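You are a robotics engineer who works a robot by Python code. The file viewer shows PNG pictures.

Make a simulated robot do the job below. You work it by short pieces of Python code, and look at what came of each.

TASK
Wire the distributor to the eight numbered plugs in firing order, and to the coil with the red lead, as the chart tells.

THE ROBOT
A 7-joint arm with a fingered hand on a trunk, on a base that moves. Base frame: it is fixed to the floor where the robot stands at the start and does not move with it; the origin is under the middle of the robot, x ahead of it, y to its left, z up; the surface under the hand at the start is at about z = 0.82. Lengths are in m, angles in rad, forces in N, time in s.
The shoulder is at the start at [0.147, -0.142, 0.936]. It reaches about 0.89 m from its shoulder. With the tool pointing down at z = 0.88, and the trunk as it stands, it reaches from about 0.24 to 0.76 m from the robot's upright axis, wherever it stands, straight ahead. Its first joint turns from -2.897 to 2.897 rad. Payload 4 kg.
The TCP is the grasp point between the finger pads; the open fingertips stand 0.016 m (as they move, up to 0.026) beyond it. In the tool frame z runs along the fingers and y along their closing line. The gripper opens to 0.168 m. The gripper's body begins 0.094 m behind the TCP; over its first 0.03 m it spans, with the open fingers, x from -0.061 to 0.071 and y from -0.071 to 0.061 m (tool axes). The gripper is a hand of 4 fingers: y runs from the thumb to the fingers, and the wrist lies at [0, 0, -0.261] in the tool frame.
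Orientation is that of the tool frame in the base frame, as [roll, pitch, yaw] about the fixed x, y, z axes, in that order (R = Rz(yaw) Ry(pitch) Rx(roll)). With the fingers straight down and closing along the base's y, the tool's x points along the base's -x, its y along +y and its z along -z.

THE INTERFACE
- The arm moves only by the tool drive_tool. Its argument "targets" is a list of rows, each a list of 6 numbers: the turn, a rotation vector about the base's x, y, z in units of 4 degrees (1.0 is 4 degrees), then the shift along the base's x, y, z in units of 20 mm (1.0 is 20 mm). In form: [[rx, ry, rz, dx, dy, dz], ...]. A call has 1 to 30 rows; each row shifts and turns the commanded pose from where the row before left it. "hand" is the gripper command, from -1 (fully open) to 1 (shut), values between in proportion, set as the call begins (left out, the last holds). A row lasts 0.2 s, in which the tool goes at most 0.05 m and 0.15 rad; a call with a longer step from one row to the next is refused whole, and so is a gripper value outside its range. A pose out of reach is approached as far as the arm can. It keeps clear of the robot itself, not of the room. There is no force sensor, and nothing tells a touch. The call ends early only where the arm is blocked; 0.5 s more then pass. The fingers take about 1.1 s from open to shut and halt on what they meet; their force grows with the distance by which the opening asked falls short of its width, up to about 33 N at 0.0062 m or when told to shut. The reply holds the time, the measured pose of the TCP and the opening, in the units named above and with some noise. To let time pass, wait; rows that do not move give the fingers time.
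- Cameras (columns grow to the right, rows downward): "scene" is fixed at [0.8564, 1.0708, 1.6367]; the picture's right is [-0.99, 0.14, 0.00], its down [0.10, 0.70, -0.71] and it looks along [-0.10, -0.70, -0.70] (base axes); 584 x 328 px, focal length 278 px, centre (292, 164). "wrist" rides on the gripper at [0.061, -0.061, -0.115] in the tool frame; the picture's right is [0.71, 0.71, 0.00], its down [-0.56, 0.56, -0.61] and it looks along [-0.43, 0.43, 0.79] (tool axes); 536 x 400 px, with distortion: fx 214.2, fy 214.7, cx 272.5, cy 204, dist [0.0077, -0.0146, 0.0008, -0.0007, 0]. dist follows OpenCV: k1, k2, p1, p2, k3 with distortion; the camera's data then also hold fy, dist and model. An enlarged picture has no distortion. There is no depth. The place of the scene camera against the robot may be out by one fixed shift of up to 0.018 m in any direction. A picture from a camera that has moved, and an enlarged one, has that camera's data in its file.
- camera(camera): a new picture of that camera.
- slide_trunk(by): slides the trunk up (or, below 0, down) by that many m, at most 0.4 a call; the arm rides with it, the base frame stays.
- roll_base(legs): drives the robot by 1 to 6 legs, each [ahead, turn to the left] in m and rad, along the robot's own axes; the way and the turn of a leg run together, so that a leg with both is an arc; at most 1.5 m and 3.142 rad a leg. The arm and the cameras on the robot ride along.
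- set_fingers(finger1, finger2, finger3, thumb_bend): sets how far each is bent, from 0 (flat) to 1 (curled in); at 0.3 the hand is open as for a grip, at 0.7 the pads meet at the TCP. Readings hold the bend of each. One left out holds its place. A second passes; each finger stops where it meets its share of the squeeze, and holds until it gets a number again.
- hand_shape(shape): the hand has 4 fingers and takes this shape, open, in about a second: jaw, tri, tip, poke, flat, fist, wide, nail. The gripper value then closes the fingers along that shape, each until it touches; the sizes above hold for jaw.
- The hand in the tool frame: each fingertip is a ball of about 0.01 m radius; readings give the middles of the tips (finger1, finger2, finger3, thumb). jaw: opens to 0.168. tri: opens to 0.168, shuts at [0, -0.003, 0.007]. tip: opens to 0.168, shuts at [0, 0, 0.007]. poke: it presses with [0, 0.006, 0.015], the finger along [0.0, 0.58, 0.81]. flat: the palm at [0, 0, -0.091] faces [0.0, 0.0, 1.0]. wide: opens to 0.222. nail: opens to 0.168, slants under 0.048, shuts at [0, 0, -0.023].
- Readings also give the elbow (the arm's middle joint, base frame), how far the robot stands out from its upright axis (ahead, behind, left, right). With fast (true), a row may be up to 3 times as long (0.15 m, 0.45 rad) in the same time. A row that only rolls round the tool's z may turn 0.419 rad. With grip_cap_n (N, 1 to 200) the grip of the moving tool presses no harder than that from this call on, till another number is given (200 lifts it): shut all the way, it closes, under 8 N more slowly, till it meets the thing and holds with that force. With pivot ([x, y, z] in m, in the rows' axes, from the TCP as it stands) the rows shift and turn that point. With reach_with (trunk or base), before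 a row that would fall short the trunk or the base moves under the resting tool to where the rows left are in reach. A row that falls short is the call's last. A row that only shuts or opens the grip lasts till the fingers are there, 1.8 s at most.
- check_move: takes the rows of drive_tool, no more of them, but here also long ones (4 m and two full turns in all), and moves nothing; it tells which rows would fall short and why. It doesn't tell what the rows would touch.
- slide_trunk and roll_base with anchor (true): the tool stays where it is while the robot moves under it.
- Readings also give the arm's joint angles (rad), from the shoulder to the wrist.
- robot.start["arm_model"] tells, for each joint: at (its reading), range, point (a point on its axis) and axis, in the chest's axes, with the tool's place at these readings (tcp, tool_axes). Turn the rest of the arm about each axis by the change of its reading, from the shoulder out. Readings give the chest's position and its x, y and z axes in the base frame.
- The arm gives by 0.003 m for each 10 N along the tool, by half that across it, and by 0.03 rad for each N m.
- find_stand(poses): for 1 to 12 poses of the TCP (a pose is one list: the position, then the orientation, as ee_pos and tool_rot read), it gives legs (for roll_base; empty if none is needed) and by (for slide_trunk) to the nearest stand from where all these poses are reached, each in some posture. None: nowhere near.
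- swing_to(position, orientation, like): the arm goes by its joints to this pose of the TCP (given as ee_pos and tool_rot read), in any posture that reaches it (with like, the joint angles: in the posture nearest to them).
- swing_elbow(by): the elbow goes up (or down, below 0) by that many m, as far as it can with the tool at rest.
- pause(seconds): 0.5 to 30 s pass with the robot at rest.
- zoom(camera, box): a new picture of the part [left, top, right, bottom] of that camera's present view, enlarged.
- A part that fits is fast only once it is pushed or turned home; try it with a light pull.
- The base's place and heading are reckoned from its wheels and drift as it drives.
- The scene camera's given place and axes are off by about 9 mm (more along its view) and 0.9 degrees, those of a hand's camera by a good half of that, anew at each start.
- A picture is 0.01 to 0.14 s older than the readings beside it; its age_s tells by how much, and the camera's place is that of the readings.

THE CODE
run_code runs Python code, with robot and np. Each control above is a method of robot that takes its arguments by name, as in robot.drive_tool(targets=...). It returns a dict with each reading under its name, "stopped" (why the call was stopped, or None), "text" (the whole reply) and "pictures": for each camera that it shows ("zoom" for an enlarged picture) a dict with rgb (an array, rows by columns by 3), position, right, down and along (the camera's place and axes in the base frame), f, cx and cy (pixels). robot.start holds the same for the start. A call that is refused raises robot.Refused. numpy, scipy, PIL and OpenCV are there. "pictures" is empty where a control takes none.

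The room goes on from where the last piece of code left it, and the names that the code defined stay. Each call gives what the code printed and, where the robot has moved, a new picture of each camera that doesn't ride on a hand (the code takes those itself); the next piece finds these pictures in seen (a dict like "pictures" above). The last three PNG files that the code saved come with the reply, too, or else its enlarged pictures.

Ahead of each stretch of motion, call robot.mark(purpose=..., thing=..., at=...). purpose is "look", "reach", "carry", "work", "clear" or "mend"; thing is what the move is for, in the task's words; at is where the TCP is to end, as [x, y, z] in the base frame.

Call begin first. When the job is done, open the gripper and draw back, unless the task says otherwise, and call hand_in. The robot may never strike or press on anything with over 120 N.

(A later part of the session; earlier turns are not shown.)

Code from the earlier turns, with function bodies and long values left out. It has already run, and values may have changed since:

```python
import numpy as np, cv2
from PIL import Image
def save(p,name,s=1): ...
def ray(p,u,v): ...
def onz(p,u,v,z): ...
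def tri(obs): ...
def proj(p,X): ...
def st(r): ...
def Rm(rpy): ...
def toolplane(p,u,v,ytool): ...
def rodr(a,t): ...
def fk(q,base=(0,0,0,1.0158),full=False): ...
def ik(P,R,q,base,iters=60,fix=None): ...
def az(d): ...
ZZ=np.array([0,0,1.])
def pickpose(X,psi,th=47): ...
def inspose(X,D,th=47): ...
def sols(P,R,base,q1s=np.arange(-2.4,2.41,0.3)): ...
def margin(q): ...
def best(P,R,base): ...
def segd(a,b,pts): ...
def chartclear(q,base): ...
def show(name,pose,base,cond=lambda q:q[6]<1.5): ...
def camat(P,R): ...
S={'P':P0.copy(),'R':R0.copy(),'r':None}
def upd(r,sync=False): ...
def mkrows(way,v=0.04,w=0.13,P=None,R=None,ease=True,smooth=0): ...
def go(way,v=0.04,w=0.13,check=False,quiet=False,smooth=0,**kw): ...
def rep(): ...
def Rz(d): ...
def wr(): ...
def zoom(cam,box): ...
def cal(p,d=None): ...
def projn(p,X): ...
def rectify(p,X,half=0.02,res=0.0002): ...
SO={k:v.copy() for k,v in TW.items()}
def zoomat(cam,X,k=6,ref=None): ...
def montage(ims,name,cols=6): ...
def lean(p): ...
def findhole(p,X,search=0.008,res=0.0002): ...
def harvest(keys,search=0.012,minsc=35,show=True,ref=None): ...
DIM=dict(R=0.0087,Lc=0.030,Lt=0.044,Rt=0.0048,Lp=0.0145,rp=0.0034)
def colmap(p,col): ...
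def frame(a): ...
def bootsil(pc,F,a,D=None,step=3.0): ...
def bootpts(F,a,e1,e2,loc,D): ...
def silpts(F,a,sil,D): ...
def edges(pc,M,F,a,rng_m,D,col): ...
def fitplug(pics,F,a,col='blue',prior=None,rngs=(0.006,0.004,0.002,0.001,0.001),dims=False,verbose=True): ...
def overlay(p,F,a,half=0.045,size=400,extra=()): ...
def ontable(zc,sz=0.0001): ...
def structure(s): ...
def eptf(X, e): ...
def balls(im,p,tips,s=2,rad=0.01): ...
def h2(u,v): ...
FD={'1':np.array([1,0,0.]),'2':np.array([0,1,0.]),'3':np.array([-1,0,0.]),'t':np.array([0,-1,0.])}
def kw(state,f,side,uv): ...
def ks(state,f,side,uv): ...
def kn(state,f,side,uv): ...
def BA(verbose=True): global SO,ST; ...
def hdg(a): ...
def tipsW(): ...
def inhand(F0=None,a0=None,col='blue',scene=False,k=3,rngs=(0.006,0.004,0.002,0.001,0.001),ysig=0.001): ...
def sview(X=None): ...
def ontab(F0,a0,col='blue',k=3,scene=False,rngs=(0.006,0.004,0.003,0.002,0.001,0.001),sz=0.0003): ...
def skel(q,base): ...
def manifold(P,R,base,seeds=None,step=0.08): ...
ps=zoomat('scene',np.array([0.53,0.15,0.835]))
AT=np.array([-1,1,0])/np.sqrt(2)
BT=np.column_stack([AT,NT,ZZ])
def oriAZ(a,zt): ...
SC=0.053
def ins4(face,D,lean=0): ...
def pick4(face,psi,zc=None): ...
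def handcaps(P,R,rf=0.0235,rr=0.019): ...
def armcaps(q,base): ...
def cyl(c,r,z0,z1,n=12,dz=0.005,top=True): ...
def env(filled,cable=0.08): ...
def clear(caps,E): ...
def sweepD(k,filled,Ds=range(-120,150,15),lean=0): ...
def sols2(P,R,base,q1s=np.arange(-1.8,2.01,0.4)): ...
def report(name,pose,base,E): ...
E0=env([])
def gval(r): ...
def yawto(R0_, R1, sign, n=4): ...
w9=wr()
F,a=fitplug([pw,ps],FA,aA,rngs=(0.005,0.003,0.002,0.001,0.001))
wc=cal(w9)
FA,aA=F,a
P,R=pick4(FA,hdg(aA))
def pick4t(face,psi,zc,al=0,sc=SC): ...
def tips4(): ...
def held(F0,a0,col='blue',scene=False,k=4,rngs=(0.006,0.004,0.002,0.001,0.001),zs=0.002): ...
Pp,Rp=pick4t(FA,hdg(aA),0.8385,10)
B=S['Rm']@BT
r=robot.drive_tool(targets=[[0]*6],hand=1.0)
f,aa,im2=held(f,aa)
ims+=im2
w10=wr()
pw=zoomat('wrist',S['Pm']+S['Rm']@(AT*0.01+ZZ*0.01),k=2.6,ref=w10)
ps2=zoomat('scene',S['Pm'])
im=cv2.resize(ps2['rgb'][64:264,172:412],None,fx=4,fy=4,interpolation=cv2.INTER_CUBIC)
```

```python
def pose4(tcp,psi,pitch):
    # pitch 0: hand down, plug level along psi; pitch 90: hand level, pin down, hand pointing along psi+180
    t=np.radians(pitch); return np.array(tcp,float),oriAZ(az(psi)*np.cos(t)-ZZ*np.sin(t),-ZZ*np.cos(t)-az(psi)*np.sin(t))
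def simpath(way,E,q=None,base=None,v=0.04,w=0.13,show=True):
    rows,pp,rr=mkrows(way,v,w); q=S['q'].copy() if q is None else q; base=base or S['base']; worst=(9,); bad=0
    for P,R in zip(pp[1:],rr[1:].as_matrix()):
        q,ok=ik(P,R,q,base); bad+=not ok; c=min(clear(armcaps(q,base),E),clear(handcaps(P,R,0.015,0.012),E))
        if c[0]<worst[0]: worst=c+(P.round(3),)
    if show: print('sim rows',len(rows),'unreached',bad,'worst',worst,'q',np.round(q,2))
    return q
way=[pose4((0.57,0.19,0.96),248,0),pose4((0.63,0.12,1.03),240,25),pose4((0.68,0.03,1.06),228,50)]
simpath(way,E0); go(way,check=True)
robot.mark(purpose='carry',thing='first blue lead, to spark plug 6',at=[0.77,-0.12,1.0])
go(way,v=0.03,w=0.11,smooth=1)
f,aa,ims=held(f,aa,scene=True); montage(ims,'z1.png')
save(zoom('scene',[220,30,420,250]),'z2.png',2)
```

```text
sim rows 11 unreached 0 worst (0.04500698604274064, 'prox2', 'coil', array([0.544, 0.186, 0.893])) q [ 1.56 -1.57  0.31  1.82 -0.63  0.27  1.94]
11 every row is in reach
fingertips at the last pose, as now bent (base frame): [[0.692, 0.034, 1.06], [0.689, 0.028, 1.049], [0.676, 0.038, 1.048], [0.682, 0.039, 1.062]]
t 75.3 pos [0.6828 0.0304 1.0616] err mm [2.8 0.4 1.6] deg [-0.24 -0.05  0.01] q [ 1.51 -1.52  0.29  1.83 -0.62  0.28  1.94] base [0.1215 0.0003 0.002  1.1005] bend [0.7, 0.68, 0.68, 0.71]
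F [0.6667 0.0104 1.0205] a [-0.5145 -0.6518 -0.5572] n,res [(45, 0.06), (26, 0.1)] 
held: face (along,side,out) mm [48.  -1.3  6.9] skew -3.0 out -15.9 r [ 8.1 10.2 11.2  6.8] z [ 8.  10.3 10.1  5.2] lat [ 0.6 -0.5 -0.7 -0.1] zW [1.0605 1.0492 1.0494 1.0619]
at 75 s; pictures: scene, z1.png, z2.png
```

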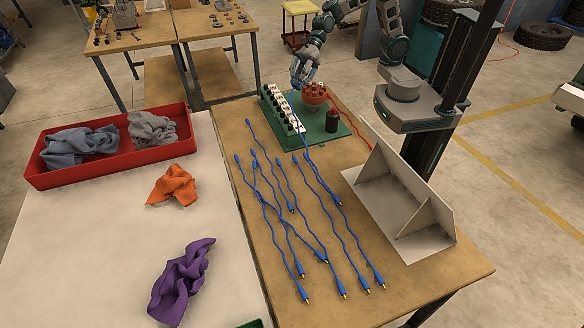

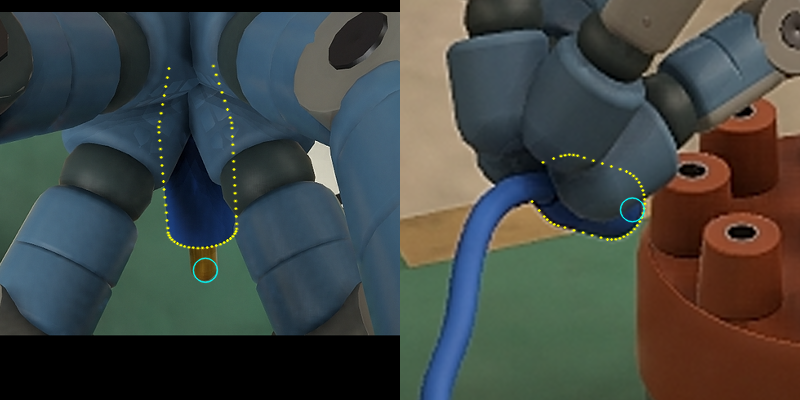

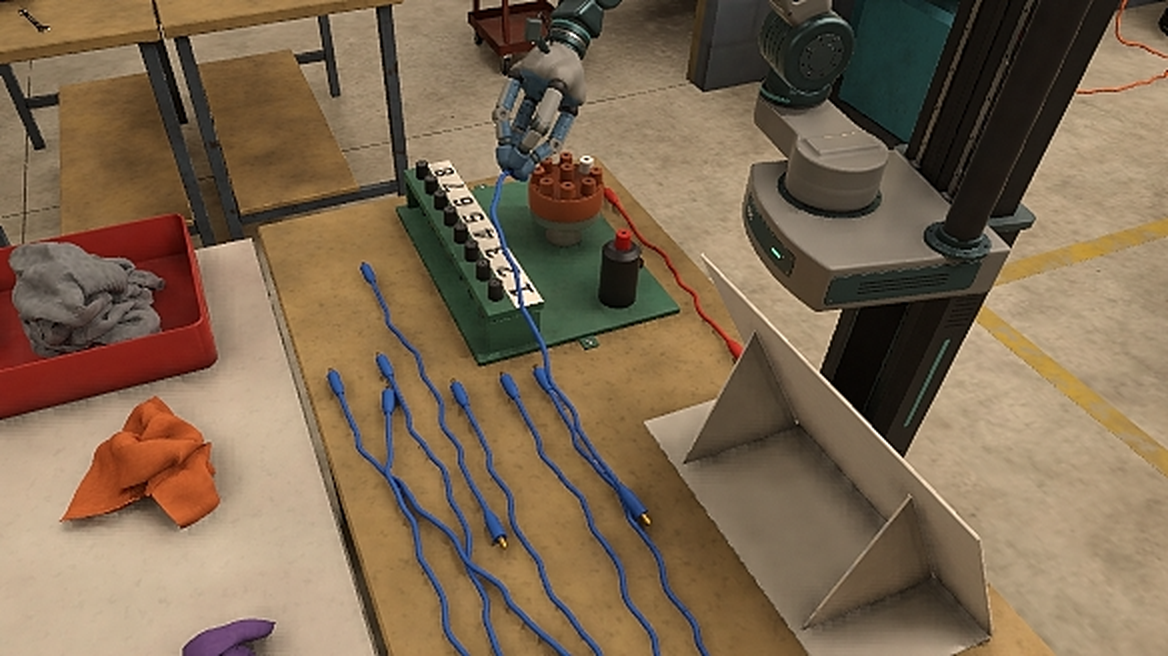

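```python
way=[pose4((0.65,0.12,1.01),245,25),pose4((0.615,0.21,0.92),256,0),pose4((0.61,0.245,0.86),260,0)+(0.025,),pose4((0.61,0.245,0.849),260,0)+(0.008,)]
simpath(way,E0)
robot.mark(purpose='mend',thing='first blue lead: lay the plug down for a firmer grip',at=[0.61,0.245,0.849])
go(way,v=0.035,w=0.12,smooth=1)
f,aa,ims=held(f,aa,scene=True,zs=0.01); montage(ims,'z1.png')
```

```text
sim rows 13 unreached 0 worst (0.03014842496998717, 'prox2', 'plate', array([0.612, 0.231, 0.884])) q [ 0.7  -1.56  0.81  1.42 -0.    0.92  1.82]
t 78.9 pos [0.6104 0.245  0.8508] err mm [0.4 0.  1.8] deg [-0.12 -0.09 -0.05] q [ 0.7  -1.55  0.82  1.39  0.    0.93  1.82] base [0.1215 0.0003 0.002  1.1005] bend [0.7, 0.68, 0.68, 0.72]
F [0.6024 0.1949 0.8405] a [-0.1535 -0.9471  0.2817] n,res [(53, 0.04), (26, 0.47)] 
held: face (along,side,out) mm [50.7 -0.8 10.3] skew -0.8 out -16.3 r [ 8.1 10.2 11.1  6.8] z [ 8.  10.3  9.6  5.2] lat [ 0.6 -0.5 -0.2 -0.1] zW [0.8428 0.8405 0.8412 0.8456]
at 79 s; pictures: scene, z1.png
```

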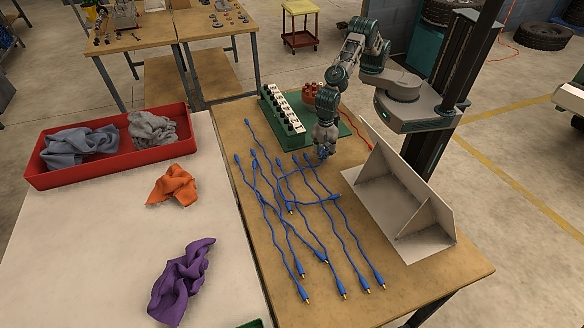

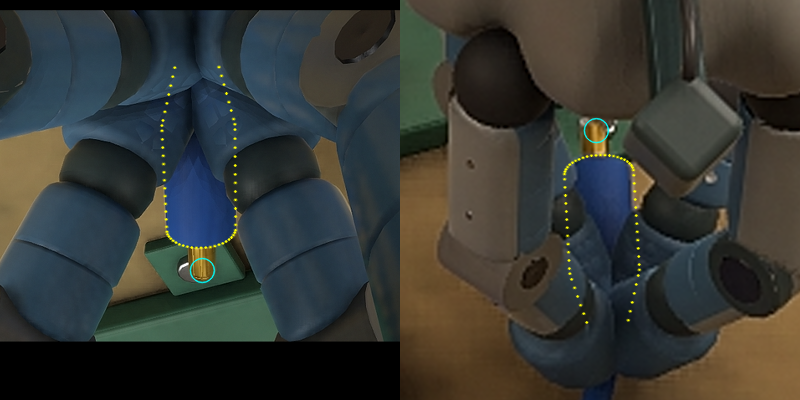

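```python
r=robot.drive_tool(targets=[[0]*6],hand=gval(0.034)); upd(r); print(tips4())
F,a,ims=ontab(np.array([0.602,0.195,0.8277]),az(260),k=4,scene=True,sz=0.002); montage(ims,'z1.png')
save(zoom('scene',[230,120,400,260]),'z2.png',2)
```

```text
r [34.3 33.3 33.7 32.8] z [6.9 6.  5.6 5.7] lat [ 0.4  0.4 -0.2 -0.2] zW [0.8424 0.8435 0.8439 0.8436]
F [0.595  0.2171 0.8296] a [-0.7245 -0.6893 -0.    ] n,res [(56, 0.17), (34, 0.49)] 
heading 223.6 in tool [-0.0296  0.0144  0.0199] [-0.989   0.1479  0.0024]
at 81 s; pictures: scene, z1.png, z2.png
```

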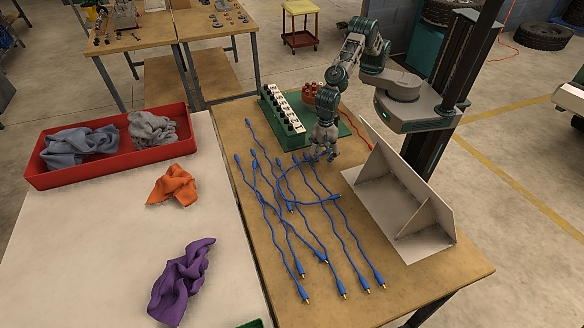

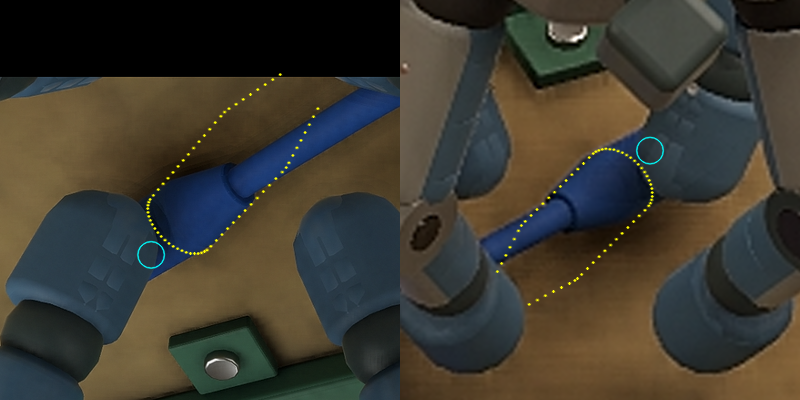

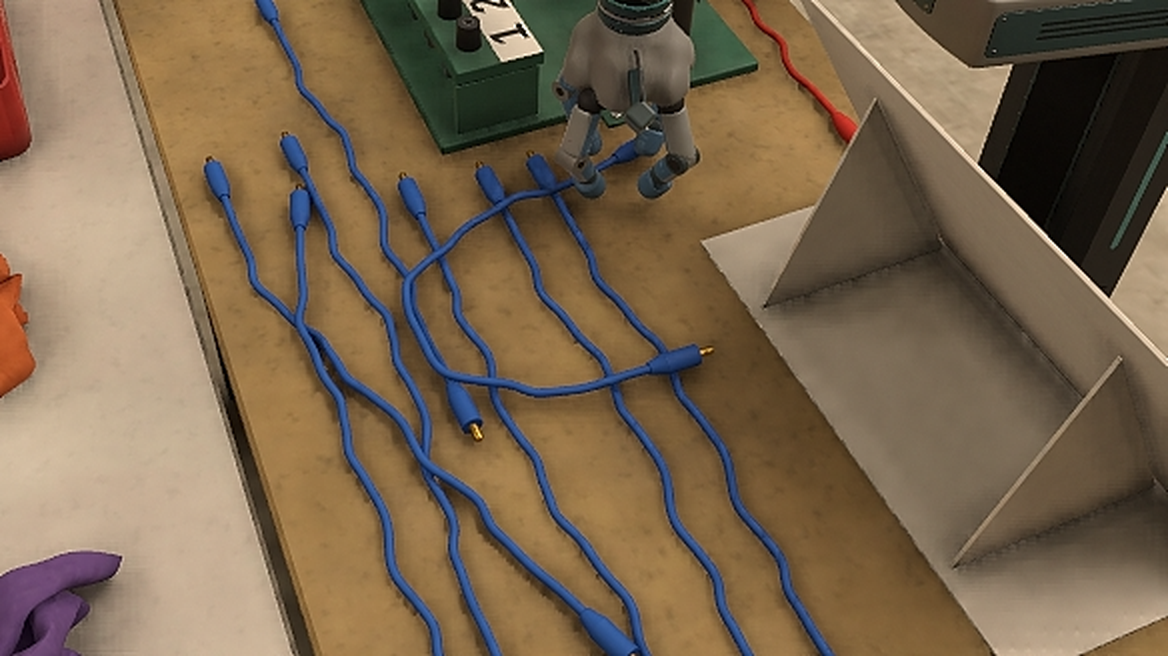

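```python
P,R=pose4((0.592,0.218,0.872),222,0)
robot.mark(purpose='mend',thing='first blue lead: grip the boot with four fingers',at=[0.59,0.215,0.838])
go([(S['P']+[0,0,0.015],S['R'],0.015),(P,R)])
w11=wr(); save(zoomat('wrist',S['Pm']+[0,0,-0.04],k=2,ref=w11),'z2.png')
F,a,ims=ontab(np.array([0.577,0.202,0.8277]),az(222),k=4,scene=True,sz=0.003,rngs=(0.012,0.008,0.006,0.004,0.002,0.001,0.001)); montage(ims,'z1.png')
```

```text
t 82.9 pos [0.5929 0.2188 0.8718] err mm [ 0.9  0.8 -0.2] deg [-0.04 -0.17  0.08] q [ 0.83 -1.68  0.74  1.46  0.    0.94  2.46] base [0.1215 0.0003 0.002  1.104 ] bend [0.59, 0.58, 0.58, 0.58]
F [0.5666 0.2272 0.8315] a [-0.9469 -0.3214 -0.0011] n,res [(99, 0.1), (48, 0.54)] 
heading 198.7 in tool [-0.0269 -0.0071  0.0402] [-0.9293  0.3692 -0.0014]
at 83 s; pictures: scene, z2.png, z1.png
```

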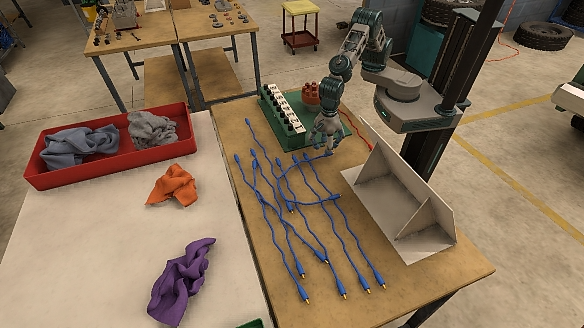

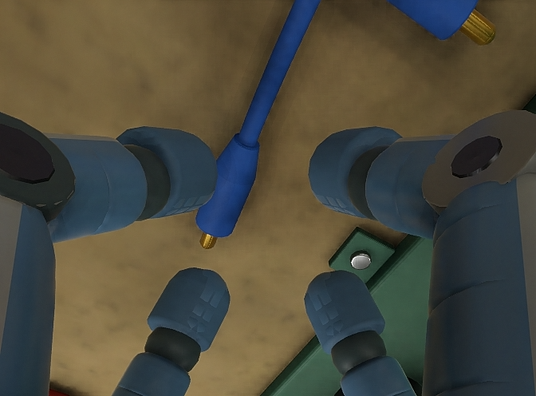

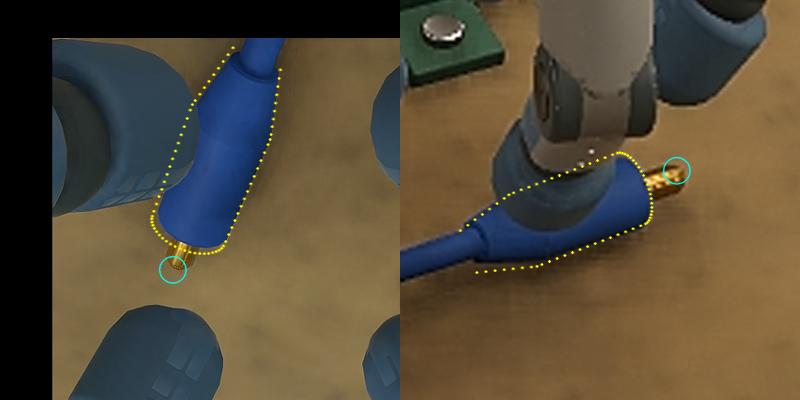

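```python
pw=zoomat('wrist',F-0.018*a,k=4); ps=zoomat('scene',F)
pr=lambda F,a:np.array([(F[2]-0.8277)/0.001,(a[2]+0.1)/0.1])
F1,a1=fitplug([pw],np.r_[F[:2],0.828],a+[0,0,-0.1],prior=pr)
F2,a2=fitplug([ps],F1,a1,prior=lambda F,a:np.array([(F[2]-0.8277)/0.001,(a[2]-a1[2])/0.02]),rngs=(0.006,0.004,0.003,0.002,0.002))
F3,a3=fitplug([pw,ps],F1,a1,rngs=(0.006,0.004,0.003,0.002,0.002))
print(hdg(a1),hdg(a2),hdg(a3))
montage([overlay(pw,F1,a1),overlay(ps,F2,a2),overlay(pw,F3,a3),overlay(ps,F3,a3)],'z1.png')
```

```text
F [0.5645 0.2255 0.8246] a [-0.9402 -0.3305 -0.0827] n,res [(116, 0.03)] 
F [0.5657 0.2241 0.8275] a [-0.9479 -0.3039 -0.0958] n,res [(47, 0.21)] 
F [0.567  0.2268 0.8289] a [-0.9276 -0.3319 -0.1714] n,res [(112, 0.25), (47, 0.35)] 
199.36530564010053 197.7740562057645 199.6856748782192
at 83 s; pictures: z1.png
```

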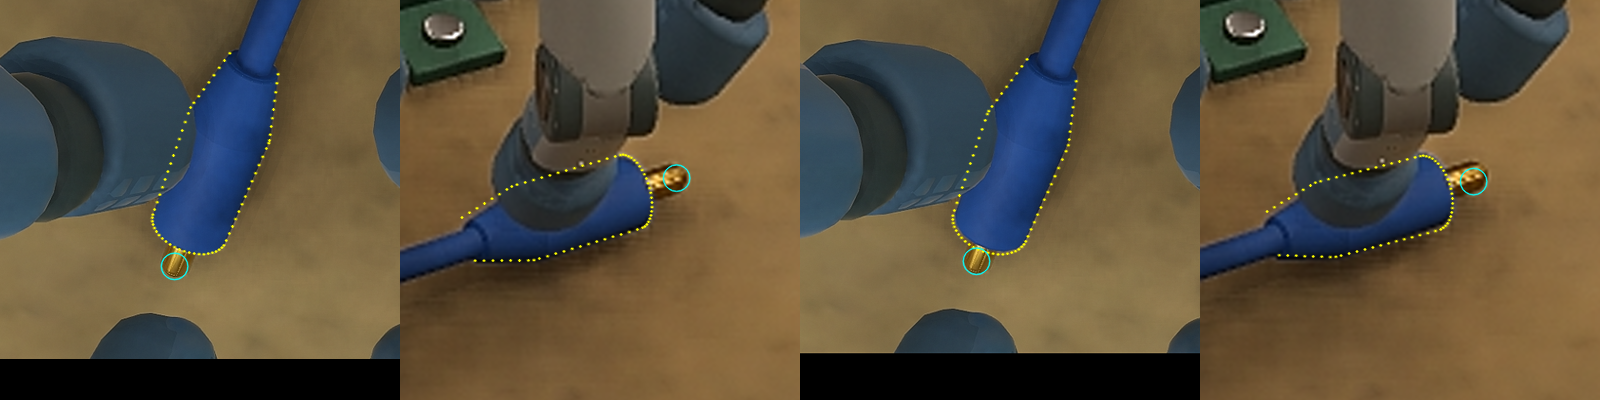

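```python
DIM.update(R=0.0085,Lc=0.028,Lt=0.0431,Rt=0.00475,Lp=0.0155,rp=0.003)
FA=np.array([0.566,0.226,0.8277]); psi=199
Pp,Rp=pick4t(FA,psi,0.8302,0,sc=0.019)
go([(Pp+[-0.001,0,0.018],Rp,0.02),(Pp-[0.001,0,0],Rp,0.006)]); print(tips4())
B=S['Rm']@BT; f,aa,ims=held(B.T@(FA-S['Pm']),B.T@(az(psi)+[0,0,-0.08]),zs=0.002)
r=robot.drive_tool(targets=[[0]*6],hand=gval(0.018)); upd(r); rep()
f,aa,im2=held(f,aa); ims+=im2; ims.append(sview())
montage(ims,'z1.png',4)
```

```text
t 84.8 pos [0.583  0.2334 0.8393] err mm [0.  1.2 2.1] deg [-0.26 -0.06 -0.01] q [ 0.79 -1.68  0.81  1.47  0.    0.87  2.91] base [0.1215 0.0003 0.002  1.104 ] bend [0.59, 0.58, 0.58, 0.58]
r [34.3 33.3 34.2 32.8] z [6.9 6.  6.6 5.7] lat [ 0.4  0.4 -0.1 -0.2] zW [0.8325 0.8334 0.8326 0.8335]
F [0.5663 0.2244 0.8275] a [-0.9392 -0.3322 -0.087 ] n,res [(162, 0.02)] 
held: face (along,side,out) mm [18.7 -3.  11.8] skew -0.5 out 5.0 r [34.3 33.3 34.2 32.8] z [6.9 6.  6.6 5.7] lat [ 0.4  0.4 -0.1 -0.2] zW [0.8325 0.8334 0.8326 0.8335]
t 86.1 pos [0.5831 0.2333 0.8394] err mm [0.1 1.1 2.2] deg [-0.26 -0.06 -0.01] q [ 0.79 -1.68  0.81  1.47  0.    0.86  2.91] base [0.1215 0.0003 0.002  1.104 ] bend [0.65, 0.65, 0.66, 0.64]
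F [0.5666 0.2245 0.8283] a [-0.9344 -0.3353 -0.1203] n,res [(49, 0.03)] 
held: face (along,side,out) mm [18.5 -2.8 11.2] skew -0.7 out 6.9 r [20.1 21.4 18.5 17.5] z [5.9 5.6 4.8 5.7] lat [ 0.2 -0.4 -0.2  0.4] zW [0.8336 0.8339 0.8345 0.8336]
at 86 s; pictures: scene, z1.png
```

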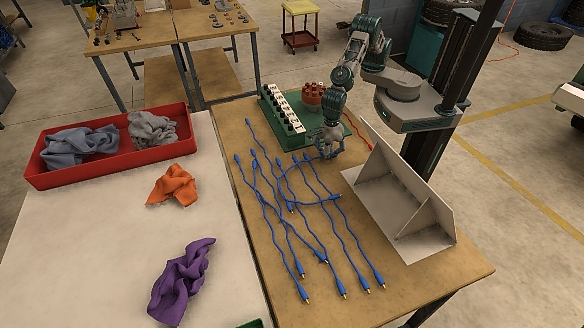

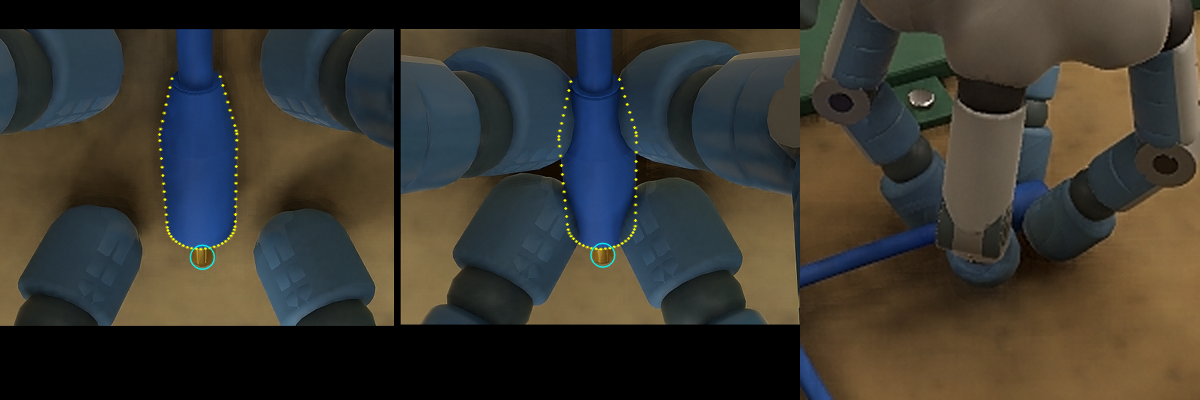

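```python
go([(S['P']+[0,0,-0.002],S['R'])]); print(tips4())
r=robot.drive_tool(targets=[[0]*6],hand=1.0,grip_cap_n=20); upd(r); rep()
f,aa,ims=held(f,aa); ims.append(sview())
go([(S['P']+[0.01,0.003,0.03],S['R'],0.01)])
f,aa,im2=held(f,aa,scene=True,zs=0.01); ims+=im2
montage(ims,'z1.png',4)
```

```text
t 86.5 pos [0.5829 0.2322 0.8386] err mm [-0.1  0.   3.4] deg [-0.26 -0.06 -0.01] q [ 0.79 -1.68  0.81  1.47  0.    0.86  2.91] base [0.1215 0.0003 0.002  1.1041] bend [0.65, 0.65, 0.66, 0.64]
r [20.1 21.4 18.5 17.5] z [5.9 5.6 4.8 5.7] lat [ 0.2 -0.4 -0.2  0.4] zW [0.8328 0.8331 0.8337 0.8328]
t 87.2 pos [0.5829 0.2323 0.8386] err mm [-0.1  0.1  3.4] deg [-0.26 -0.06 -0.01] q [ 0.79 -1.67  0.81  1.47  0.    0.86  2.91] base [0.1215 0.0003 0.002  1.104 ] bend [0.65, 0.65, 0.66, 0.64]
F [0.565  0.2256 0.8278] a [-0.9331 -0.3278 -0.1478] n,res [(47, 0.02)] 
held: face (along,side,out) mm [19.  -0.4 10.8] skew -0.3 out 8.5 r [20.1 21.4 18.5 17.5] z [5.9 5.6 4.8 5.7] lat [ 0.2 -0.4 -0.2  0.4] zW [0.8328 0.8331 0.8337 0.8328]
t 88.7 pos [0.5945 0.2366 0.8655] err mm [1.5 1.4 0.3] deg [-0.26 -0.06 -0.01] q [ 0.76 -1.63  0.77  1.44  0.    0.94  2.89] base [0.1215 0.0003 0.002  1.104 ] bend [0.65, 0.65, 0.66, 0.64]
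F [0.5765 0.228  0.8539] a [-0.9265 -0.3283 -0.1842] n,res [(44, 0.02), (8, 0.23)] 
held: face (along,side,out) mm [19.8 -2.3 11.7] skew -0.5 out 10.6 r [20.1 21.4 18.8 17.5] z [5.9 5.6 5.4 5.7] lat [ 0.2 -0.4 -0.1  0.4] zW [0.8597 0.86   0.86   0.8597]
at 89 s; pictures: scene, z1.png
```

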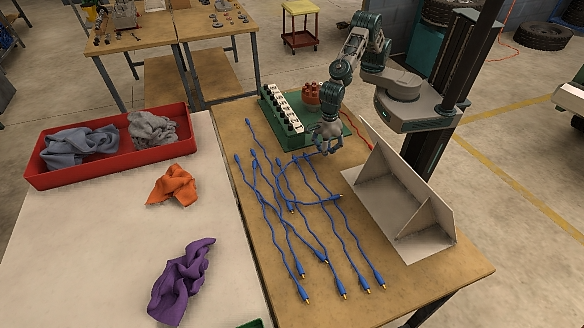

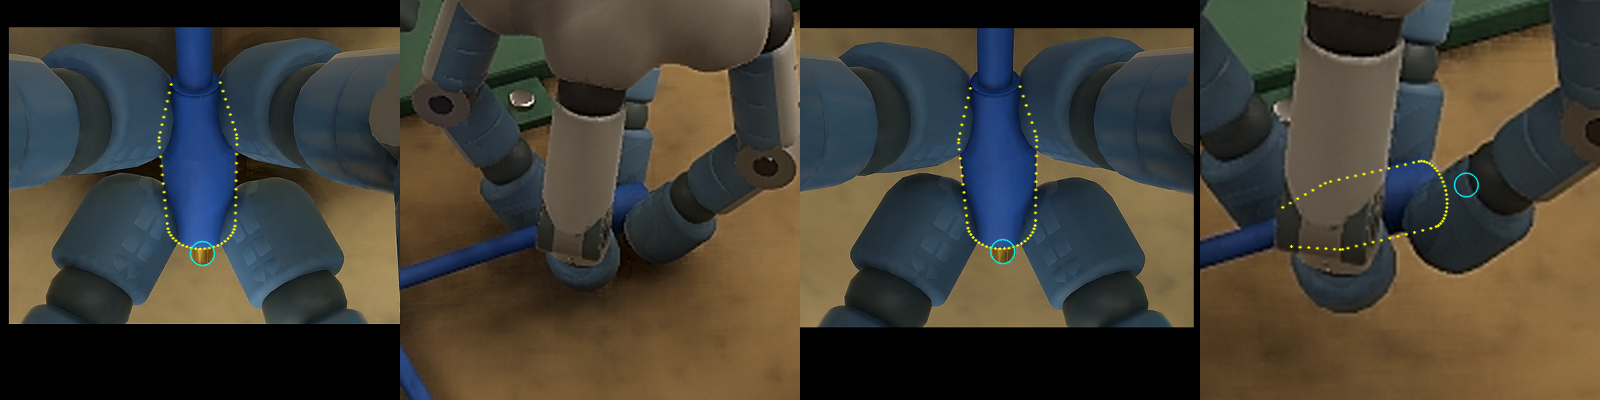

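```python
CAMP=np.array([0.0608,-0.0608,-0.115])
_al=np.array([-0.4354,0.4354,0.7879]); _r=np.array([1,1,0])/np.sqrt(2); _al/=np.linalg.norm(_al); CAMR=np.column_stack([_r,np.cross(_al,_r),_al])
def toolof(p):
    C=np.column_stack([p['right'],p['down'],p['along']]); U,_,Vt=np.linalg.svd(C); R=U@Vt@CAMR.T
    return np.array(p['position'])-R@CAMP,R
def pickT(face,psi,al,s=0.027,zc=0.8302,r0=0.030):
    t=np.radians(al); R=oriAZ(az(psi)*np.cos(t)+ZZ*np.sin(t),-ZZ*np.cos(t)+az(psi)*np.sin(t))
    P=np.array(face)-s*az(psi)-R@(AT*-0.018+ZZ*0.0065)
    P[2]=zc-(R@(AT*-r0*0.707+ZZ*0.0065))[2]
    return P,R
robot.mark(purpose='mend',thing='first blue lead: change to the slanted four-finger grip',at=[0.58,0.232,0.85])
go([(Pp+[-0.001,0,0.002],Rp,0.012)])
r=robot.drive_tool(targets=[[0]*6],hand=gval(0.030),grip_cap_n=200); upd(r); print(tips4())
pw=zoomat('wrist',FA-0.018*az(199),k=4)
pr=lambda F,a:np.array([(F[2]-0.8277)/0.0005,(a[2]+0.06)/0.05])
FA,aA=fitplug([pw],FA,az(199)+[0,0,-0.08],prior=pr); print(hdg(aA))
P,R=pickT(FA,hdg(aA),35); Pm_,Rm__=pickT(FA,hdg(aA),17,zc=0.834)
way=[(Pm_,Rm__),(P+[0,0,0.003],R),(P,R,0.004)]
simpath(way,E0); go(way,check=True)
montage([overlay(pw,FA,aA)],'z1.png')
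```

```text
t 90.0 pos [0.583  0.2329 0.84  ] err mm [0.  0.7 0.8] deg [-0.26 -0.06 -0.01] q [ 0.79 -1.68  0.8   1.46  0.    0.88  2.91] base [0.1215 0.0003 0.002  1.1005] bend [0.65, 0.65, 0.66, 0.64]
r [28.6 30.9 29.  29.1] z [6.7 6.1 6.6 6.6] lat [ 0.1  0.1 -0.4 -0.2] zW [0.8337 0.8343 0.8336 0.8336]
F [0.5636 0.2243 0.8273] a [-0.9521 -0.2909 -0.0946] n,res [(155, 0.03)] 
196.98800377160467
sim rows 7 unreached 0 worst (0.045975804765295225, 'lobe', 'plate', array([0.579, 0.229, 0.848])) q [-0.19 -0.29  0.9   1.48 -0.5   1.34  3.  ]
7 every row is in reach
fingertips at the last pose, as now bent (base frame): [[0.598, 0.214, 0.832], [0.566, 0.203, 0.856], [0.554, 0.243, 0.855], [0.586, 0.253, 0.832]]
at 91 s; pictures: scene, z1.png
```

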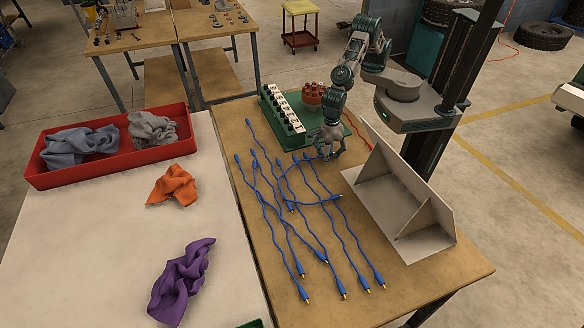

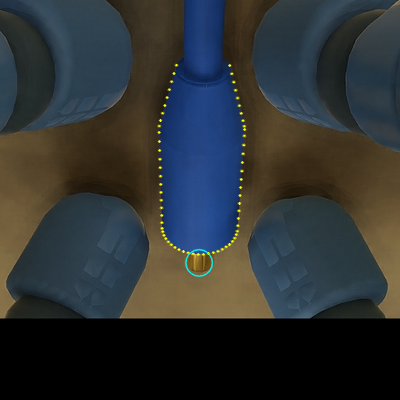

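```python
def held(F0,a0,col='blue',scene=False,k=4,rngs=(0.006,0.004,0.002,0.001,0.001),sig=(0.003,0.15),ctr=-0.016,half=0.05):
    B0=S['Rm']@BT; pics=[zoomat('wrist',S['Pm']+B0@(F0-0.018*a0),k=k)]
    Pm,Rm_=toolof(pics[0]); B=Rm_@BT; Fw=Pm+B@F0; aw=B@a0
    if scene: pics.append(zoomat('scene',Fw))
    def prior(F,a):
        f=B.T@(F-Pm); aa=B.T@a
        return np.r_[(f-F0)/sig[0],(aa-a0)/sig[1]]
    F,a=fitplug(pics,Fw,aw,col,prior,rngs)
    f=B.T@(F-Pm); aa=B.T@a
    print('held: face (along,side,out) mm',np.round(f*1000,1),'skew %.1f theta %.1f'%(np.degrees(np.arcsin(aa[1])),np.degrees(np.arctan2(aa[0],aa[2]))),tips4())
    return f,aa,[overlay(p,F,a,half=half) for p in pics]
go(way,w=0.12); print(tips4(),skel(S['q'],S['base']))
B=S['Rm']@BT; f,aa,ims=held(B.T@(FA-S['Pm']),B.T@aA,sig=(0.001,0.05))
r=robot.drive_tool(targets=[[0]*6],hand=1.0); upd(r); rep()
f,aa,im2=held(f,aa); ims+=im2; ims.append(sview())
montage(ims,'z1.png',4)
```

```text
t 93.2 pos [0.5799 0.23   0.8495] err mm [1.  1.  1.8] deg [ 0.03 -0.06  0.09] q [-0.22 -0.26  0.91  1.46 -0.49  1.35  2.99] base [0.1215 0.0003 0.002  1.1032] bend [0.61, 0.61, 0.61, 0.61]
r [28.6 29.2 29.  29.1] z [6.7 6.5 6.6 6.6] lat [ 0.1  0.1 -0.4 -0.2] zW [0.8325 0.8559 0.8557 0.8324] [0.232 0.191 0.206 0.19 ]
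F [0.5626 0.2238 0.8262] a [-0.9503 -0.2922 -0.1079] n,res [(99, 0.04)] 
held: face (along,side,out) mm [ 2.2  0.5 28.4] skew 0.0 theta 49.0 r [28.6 29.2 29.  29.1] z [6.7 6.5 6.6 6.6] lat [ 0.1  0.1 -0.4 -0.2] zW [0.8325 0.8559 0.8557 0.8324]
t 93.9 pos [0.5799 0.2303 0.8477] err mm [1.  1.3 0. ] deg [-0.   -0.11  0.09] q [-0.22 -0.26  0.91  1.45 -0.49  1.35  2.99] base [0.1215 0.0003 0.002  1.1032] bend [0.63, 0.64, 0.65, 0.64]
F [0.5621 0.2244 0.8272] a [-0.9524 -0.2777 -0.126 ] n,res [(64, 0.03)] 
held: face (along,side,out) mm [ 3.1  0.  28.7] skew 0.9 theta 48.0 r [22.9 22.2 20.1 22.8] z [8.3 6.7 6.4 6.8] lat [-0.2  0.5  0.2  0.5] zW [0.8316 0.851  0.8507 0.8327]
at 94 s; pictures: scene, z1.png
```

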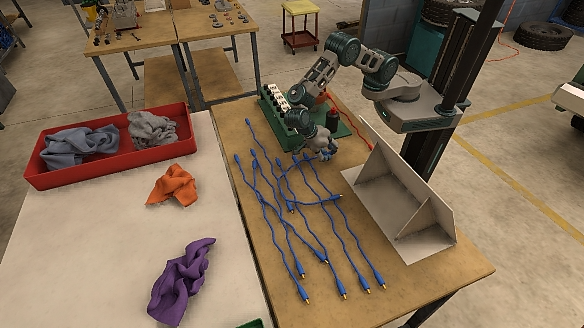

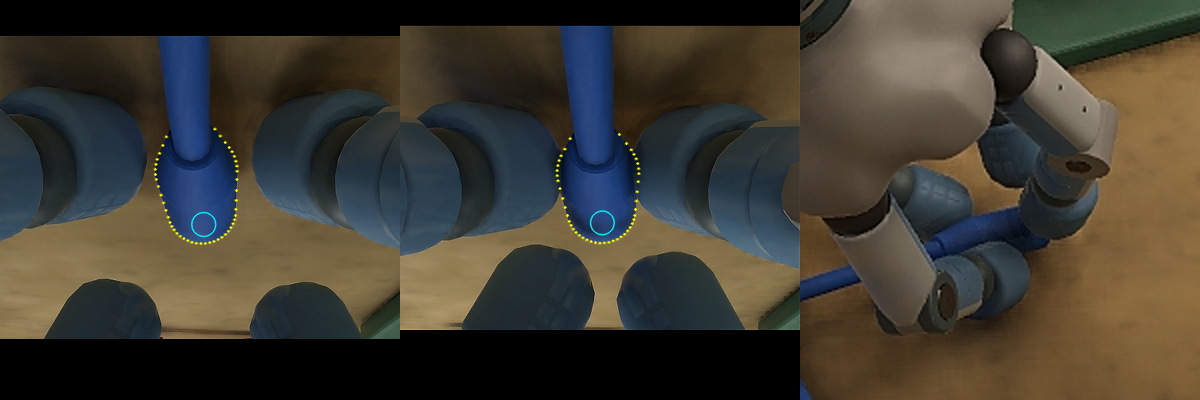

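```python
robot.mark(purpose='carry',thing='first blue lead, to spark plug 6',at=[0.77,-0.12,1.0])
go([(S['P']+[0.008,0.0,0.02],S['R'],0.01),(S['P']+[0.03,-0.005,0.08],S['R'],0.025)])
f,aa,ims=held(f,aa,scene=True); montage(ims,'z1.png',4)
```

```text
t 96.8 pos [0.6099 0.2261 0.9278] err mm [1.  2.1 0.1] deg [-0.   -0.11  0.03] q [-0.88  0.6   0.86  1.21 -0.1   1.68  2.44] base [0.1215 0.0003 0.002  1.104 ] bend [0.66, 0.69, 0.7, 0.63]
F [0.5901 0.2204 0.9086] a [-0.9556 -0.2945  0.0065] n,res [(30, 0.03), (15, 0.2)] 
held: face (along,side,out) mm [ 6.1  0.8 28.4] skew 0.0 theta 55.6 r [18.2 10.7  7.8 22.8] z [4.6 7.6 7.2 6.1] lat [ 0.3 -0.3 -0.3 -0.6] zW [0.9168 0.926  0.9249 0.9138]
at 97 s; pictures: scene, z1.png
```

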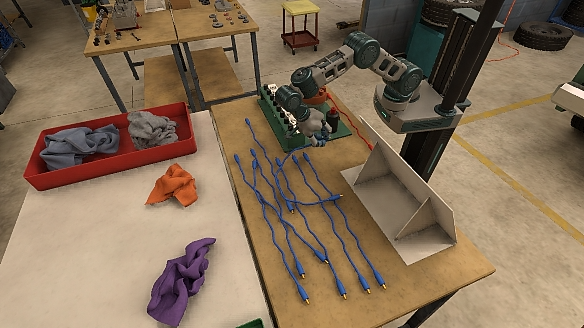

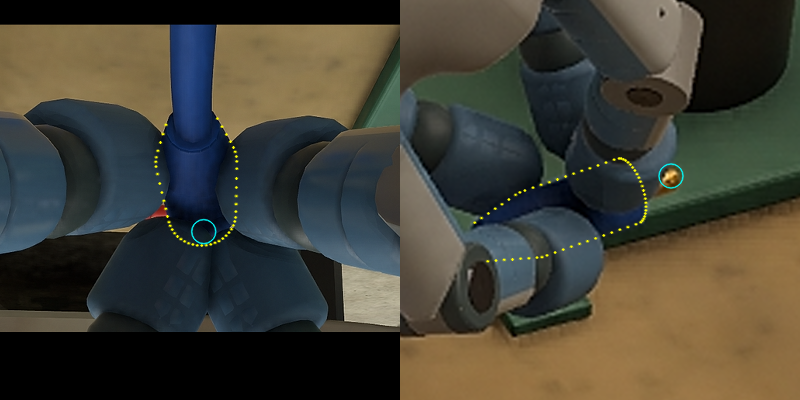

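```python
def insT(face,D,f,aa):
    # tool pose that puts the held plug (face f, axis aa in along/side/out axes) upright with its face at 'face'
    a_t=BT@aa; a_t/=np.linalg.norm(a_t); h=ZZ-a_t*(ZZ@a_t); h/=np.linalg.norm(h)
    R=np.column_stack([-ZZ,az(D),np.cross(-ZZ,az(D))])@np.column_stack([a_t,h,np.cross(a_t,h)]).T
    return np.array(face)-R@(BT@f),R
def handcaps(P,R,rf=0.0095,rr=0.0215):
    o=[]
    for k,d in FD.items():
        r=rf if k in '23' else rr; rk=0.047+(r-0.01)*0.72
        b,kn,t=d*0.045+ZZ*-0.096,d*rk+ZZ*-0.041,d*(r+0.003)+ZZ*0.0065; m=t+(kn-t)*0.25
        o+=[(b,kn,0.012,'prox'+k),(kn,m,0.0105,'dist'+k),(m,t,0.0115,'tip'+k),(d*0.043+ZZ*-0.105,d*0.038+ZZ*-0.13,0.019,'lobe')]
    o+=[(ZZ*-0.128,ZZ*-0.14,0.04,'body'),(ZZ*-0.15,ZZ*-0.2,0.03,'neck'),(ZZ*-0.2,ZZ*-0.26,0.042,'j7'),(np.array([0.061,-0.061,-0.12]),np.array([0.03,-0.03,-0.17]),0.016,'cam')]
    return [(P+R@a,P+R@b,r,n) for a,b,r,n in o]
def sweepT(k,filled,f,aa,Ds=range(-45,106,15),cable=0.07):
    E=env(filled,cable); o=[]
    for D in Ds:
        c=clear(handcaps(*insT(SO[k],D,f,aa)),E); o.append(f"{D}:{c[0]*1000:.0f}({c[1]},{c[2]})")
    return ' '.join(o)
filled=[]
for k in ['d','6','e','5','c','3','b','4','C','coil','f','7','a','8','g','2','W','1']:
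    print(k.ljust(4),sweepT(k,filled,f,aa,range(-15,91,15))); filled.append(k)
print(skel(S['q'],S['base']),clear(armcaps(S['q'],S['base']),E0))
```

```text
d    -15:-1(tip3,tc) 0:-5(tip2,tC) 15:-5(tip2,tC) 30:-2(dist2,tC) 45:-5(tip3,tC) 60:-6(tip3,tC) 75:-3(tip3,tC) 90:-1(tip2,te)
6    -15:-11(neck,Pd) 0:2(lobe,Pd) 15:3(tip3,t6) 30:3(tip3,t6) 45:3(tip3,t6) 60:3(dist2,t7) 75:1(tip2,t7) 90:2(tip2,t7)
e    -15:-9(distt,Pd) 0:-5(tip3,tC) 15:-5(tip3,tC) 30:-3(tip3,tC) 45:-1(tip2,tf) 60:-0(tip3,tf) 75:-1(tip3,tf) 90:-1(tip3,tf)
5    -15:-3(lobe,Pd) 0:-22(body,Pd) 15:-25(body,Pe) 30:-12(lobe,Pe) 45:-8(dist1,P6) 60:-4(dist2,P6) 75:-8(dist2,P6) 90:-7(dist2,P6)
c    -15:-1(tip2,tb) 0:-1(tip2,tb) 15:-0(tip3,tb) 30:-1(tip3,tb) 45:-5(tip2,tC) 60:-6(tip2,tC) 75:-6(tip1,Pd) 90:-10(dist1,Pd)
3    -15:3(tip3,t3) 0:3(tip3,t3) 15:3(tip3,t3) 30:-6(j7,Pc) 45:-5(j7,Pe) 60:3(dist2,t4) 75:-8(prox2,P5) 90:-15(lobe,P6)
b    -15:3(tip3,tb) 0:2(tip2,ta) 15:-1(tip2,ta) 30:-1(tip2,ta) 45:-1(tip2,ta) 60:-0(tip3,ta) 75:-1(tip3,ta) 90:-5(tip2,tC)
4    -15:-3(distt,P3) 0:3(tip3,t4) 15:-17(body,Pd) 30:-15(body,Pd) 45:-8(dist1,P5) 60:-4(dist2,P5) 75:-8(dist2,P5) 90:-7(dist2,P5)
C    -15:-5(dist3,Pb) 0:-8(distt,Pb) 15:0(distt,Pb) 30:3(tip3,tC) 45:3(tip3,tC) 60:3(tip3,tC) 75:3(tip3,tC) 90:3(tip3,tC)
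coil -15:3(tip3,tcoil) 0:3(tip3,tcoil) 15:3(tip3,tcoil) 30:3(tip3,tcoil) 45:3(tip3,tcoil) 60:3(tip3,tcoil) 75:1(lobe,Pb) 90:-15(lobe,Pb)
f    -15:-7(proxt,PC) 0:-10(distt,PC) 15:-0(tip3,tg) 30:-1(tip3,tg) 45:-1(tip3,tg) 60:1(tip3,tg) 75:3(tip3,tf) 90:3(tip3,tf)
7    -15:-5(neck,Pe) 0:1(j7,Pf) 15:3(tip3,t7) 30:3(tip3,t7) 45:3(tip3,t7) 60:3(dist2,t8) 75:1(tip2,t8) 90:2(tip2,t8)
a    -15:3(tip3,ta) 0:3(tip3,ta) 15:3(tip3,ta) 30:3(tip3,ta) 45:2(tip2,tW) 60:-1(tip2,tW) 75:-1(tip2,tW) 90:-1(tip2,tW)
8    -15:-3(distt,P7) 0:3(tip3,t8) 15:3(tip3,t8) 30:3(tip3,t8) 45:3(tip3,t8) 60:3(tip3,t8) 75:3(tip3,t8) 90:3(tip3,t8)
g    -15:-1(tip3,tW) 0:-1(tip3,tW) 15:1(tip3,tW) 30:3(tip3,tg) 45:3(tip3,tg) 60:3(tip3,tg) 75:3(tip3,tg) 90:1(tip1,Pf)
2    -15:3(tip3,t2) 0:3(tip3,t2) 15:3(tip3,t2) 30:3(dist1,P3) 45:-8(dist1,P3) 60:-4(dist2,P3) 75:-8(dist2,P3) 90:-15(lobe,P5)
W    -15:-9(distt,Pa) 0:-3(tipt,Pa) 15:0(tipt,Pa) 30:3(tip3,tW) 45:1(tip1,Pg) 60:-2(tip1,Pg) 75:-6(tip1,Pg) 90:-10(dist1,Pg)
1    -15:3(tip3,t1) 0:3(tip3,t1) 15:3(tip3,t1) 30:3(dist1,P2) 45:-8(dist1,P2) 60:-4(dist2,P2) 75:-8(dist2,P2) 90:-15(lobe,P4)
[0.204 0.18  0.211 0.184] (0.13977790494804293, 'fore', 'chart')
at 97 s; pictures: none, as the robot has not moved
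```

```python
Ph,Rh=insT(SO['6']+[0,0,0.04],22,f,aa)
way=[pose4((0.655,0.18,1.01),199,-20),pose4((0.71,0.07,1.04),200,12),pose4((0.755,-0.06,1.035),201,42),(Ph,Rh,0.025)]
simpath(way,E0); go(way,check=True)
go(way,v=0.035,w=0.12,smooth=1)
f,aa,ims=held(f,aa,scene=True); montage(ims,'z1.png',4)
save(zoom('scene',[220,30,420,250]),'z2.png',2)
w12=wr(); save(w12,'z3.png',2)
```

```text
sim rows 16 unreached 0 worst (0.03753489416261796, 'tip3', 't6', array([ 0.762, -0.123,  0.99 ])) q [ 0.51  0.18  0.25  2.38 -0.81 -0.07  1.48]
16 every row is in reach
fingertips at the last pose, as now bent (base frame): [[0.775, -0.128, 0.997], [0.768, -0.129, 0.98], [0.764, -0.116, 0.982], [0.769, -0.106, 1.0]]
t 103.5 pos [ 0.7627 -0.122   0.9906] err mm [0.7 1.4 0.4] deg [-0.12 -0.28 -0.17] q [ 0.38  0.37  0.26  2.36 -0.84 -0.03  1.45] base [0.1215 0.0003 0.002  1.1047] bend [0.7, 0.69, 0.7, 0.69]
F [ 0.7813 -0.1135  0.9695] a [ 0.0014 -0.0015 -1.    ] n,res [(0, 9.0), (0, 9.0)] 
held: face (along,side,out) mm [ 6.1  0.8 28.4] skew 0.0 theta 55.6 r [ 8.4 10.6  6.8  9.6] z [7.1 9.1 6.3 5.6] lat [0.9 0.4 0.1 0.4] zW [0.991  0.9795 0.983  0.9933]
at 104 s; pictures: scene, z1.png, z2.png, z3.png
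```

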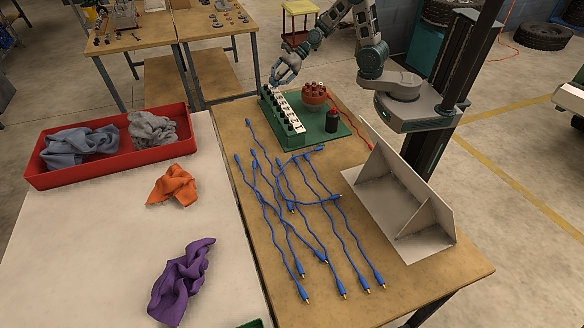

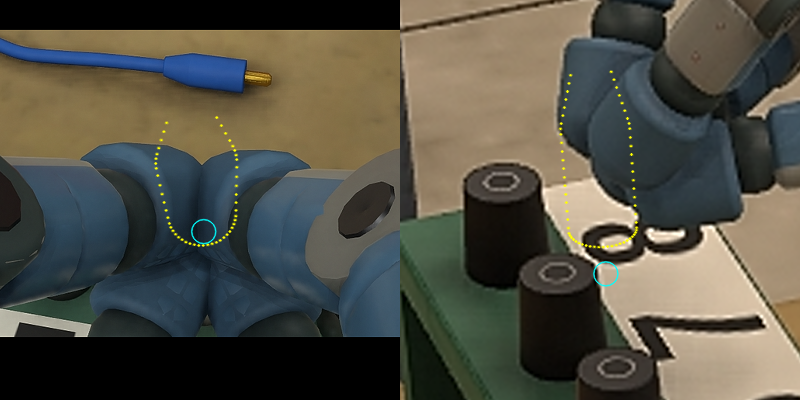

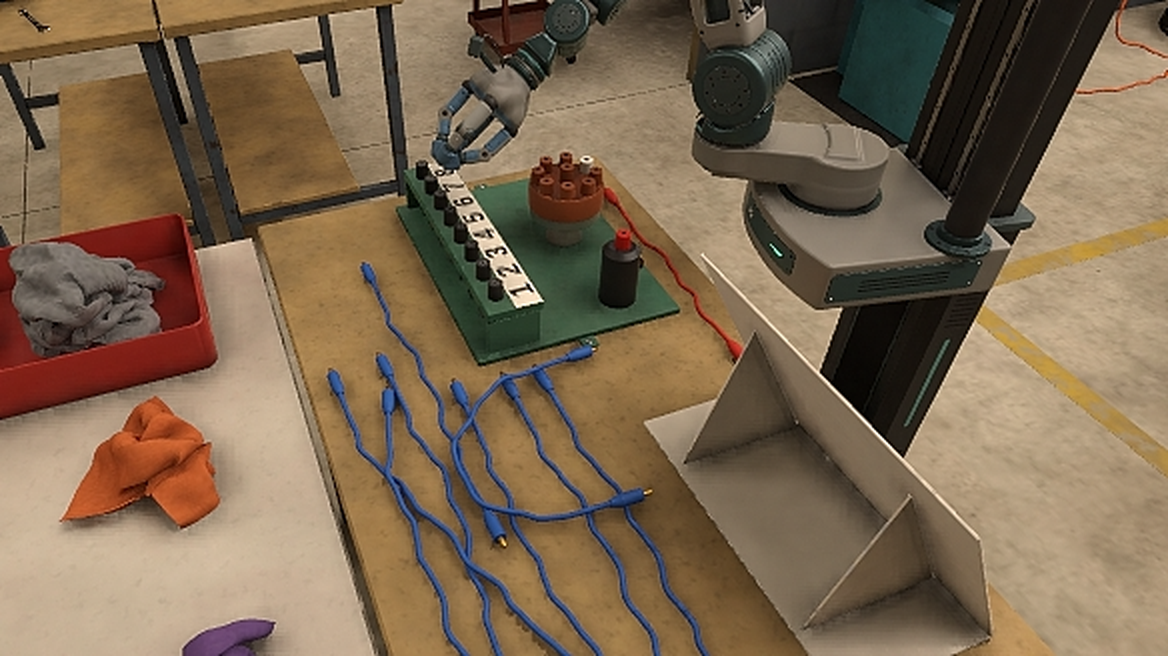

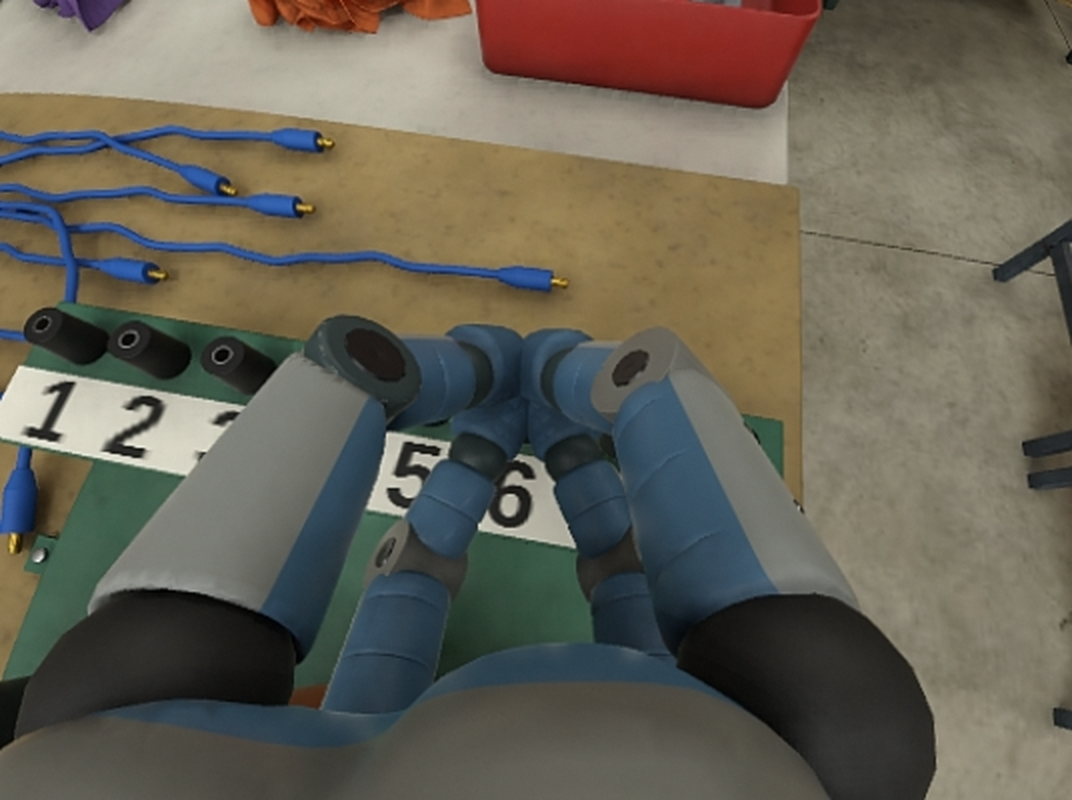

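```python
ims=harvest(['1','2','3'],search=0.006,minsc=40,ref=w12)
BA()
ps=zoomat('scene',np.array([0.63,0.19,0.828])); save(ps,'z1.png',2)
F0=onz(cal(w12),14/2,530/2,0.828); print(F0)
FA,aA=fitplug([ps],F0,az(198),prior=lambda F,a:np.array([(F[2]-0.8277)/0.0005,(a[2]+0.06)/0.04]),rngs=(0.012,0.008,0.004,0.003,0.002,0.002)); print(hdg(aA))
montage([overlay(ps,FA,aA)],'z2.png')
```

```text
1 [-0.3  1.   0. ] 98 
2 [-0.4  1.4  0. ] 109 
3 [-0.5  1.7  0. ] 96 
wrist [ 0.0068 -0.0012  0.005   0.0011  0.0043 -0.0064] +- [0.0003 0.0005 0.0007 0.0015 0.0015 0.0016]
scene [ 0.0004 -0.0127  0.0128 -0.0093  0.001   0.022 ]
ST [ 0.5775 -0.1008  0.9573  0.0461  3.7425  0.9632  0.7276  0.1316  0.9295  0.0502 -1.3617  0.5302  0.0737  0.9489] 
 +- [0.0005 0.0004 0.001  0.0002 0.0039 0.001  0.0003 0.0005 0.0007 0.0002 0.0027 0.0005 0.0007 0.0009]
table [np.float64(0.8193634215306537)] 0.0010982285031056987 EPT [0. 0. 0. 0.] [0.0005 0.0032 0.0031 0.0009]
rms mm 0.3238173039413505 worst [('3', 42, array([-0.9, -1.8])), ('2', 41, array([-0.7, -1.5])), ('60/2', 70, array([ 0.9, -0.4])), ('o/2', 51, array([-0.2,  0.9])), ('60/t', 69, array([-0. , -0.7])), ('pB', 37, array([0.3, 0.7]))]
[0.5995 0.187  0.828 ]
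F [0.5994 0.184  0.8276] a [-0.9093 -0.3936 -0.1347] n,res [(59, 0.2)] 
203.4065249620229
at 104 s; pictures: z1.png, z2.png
```

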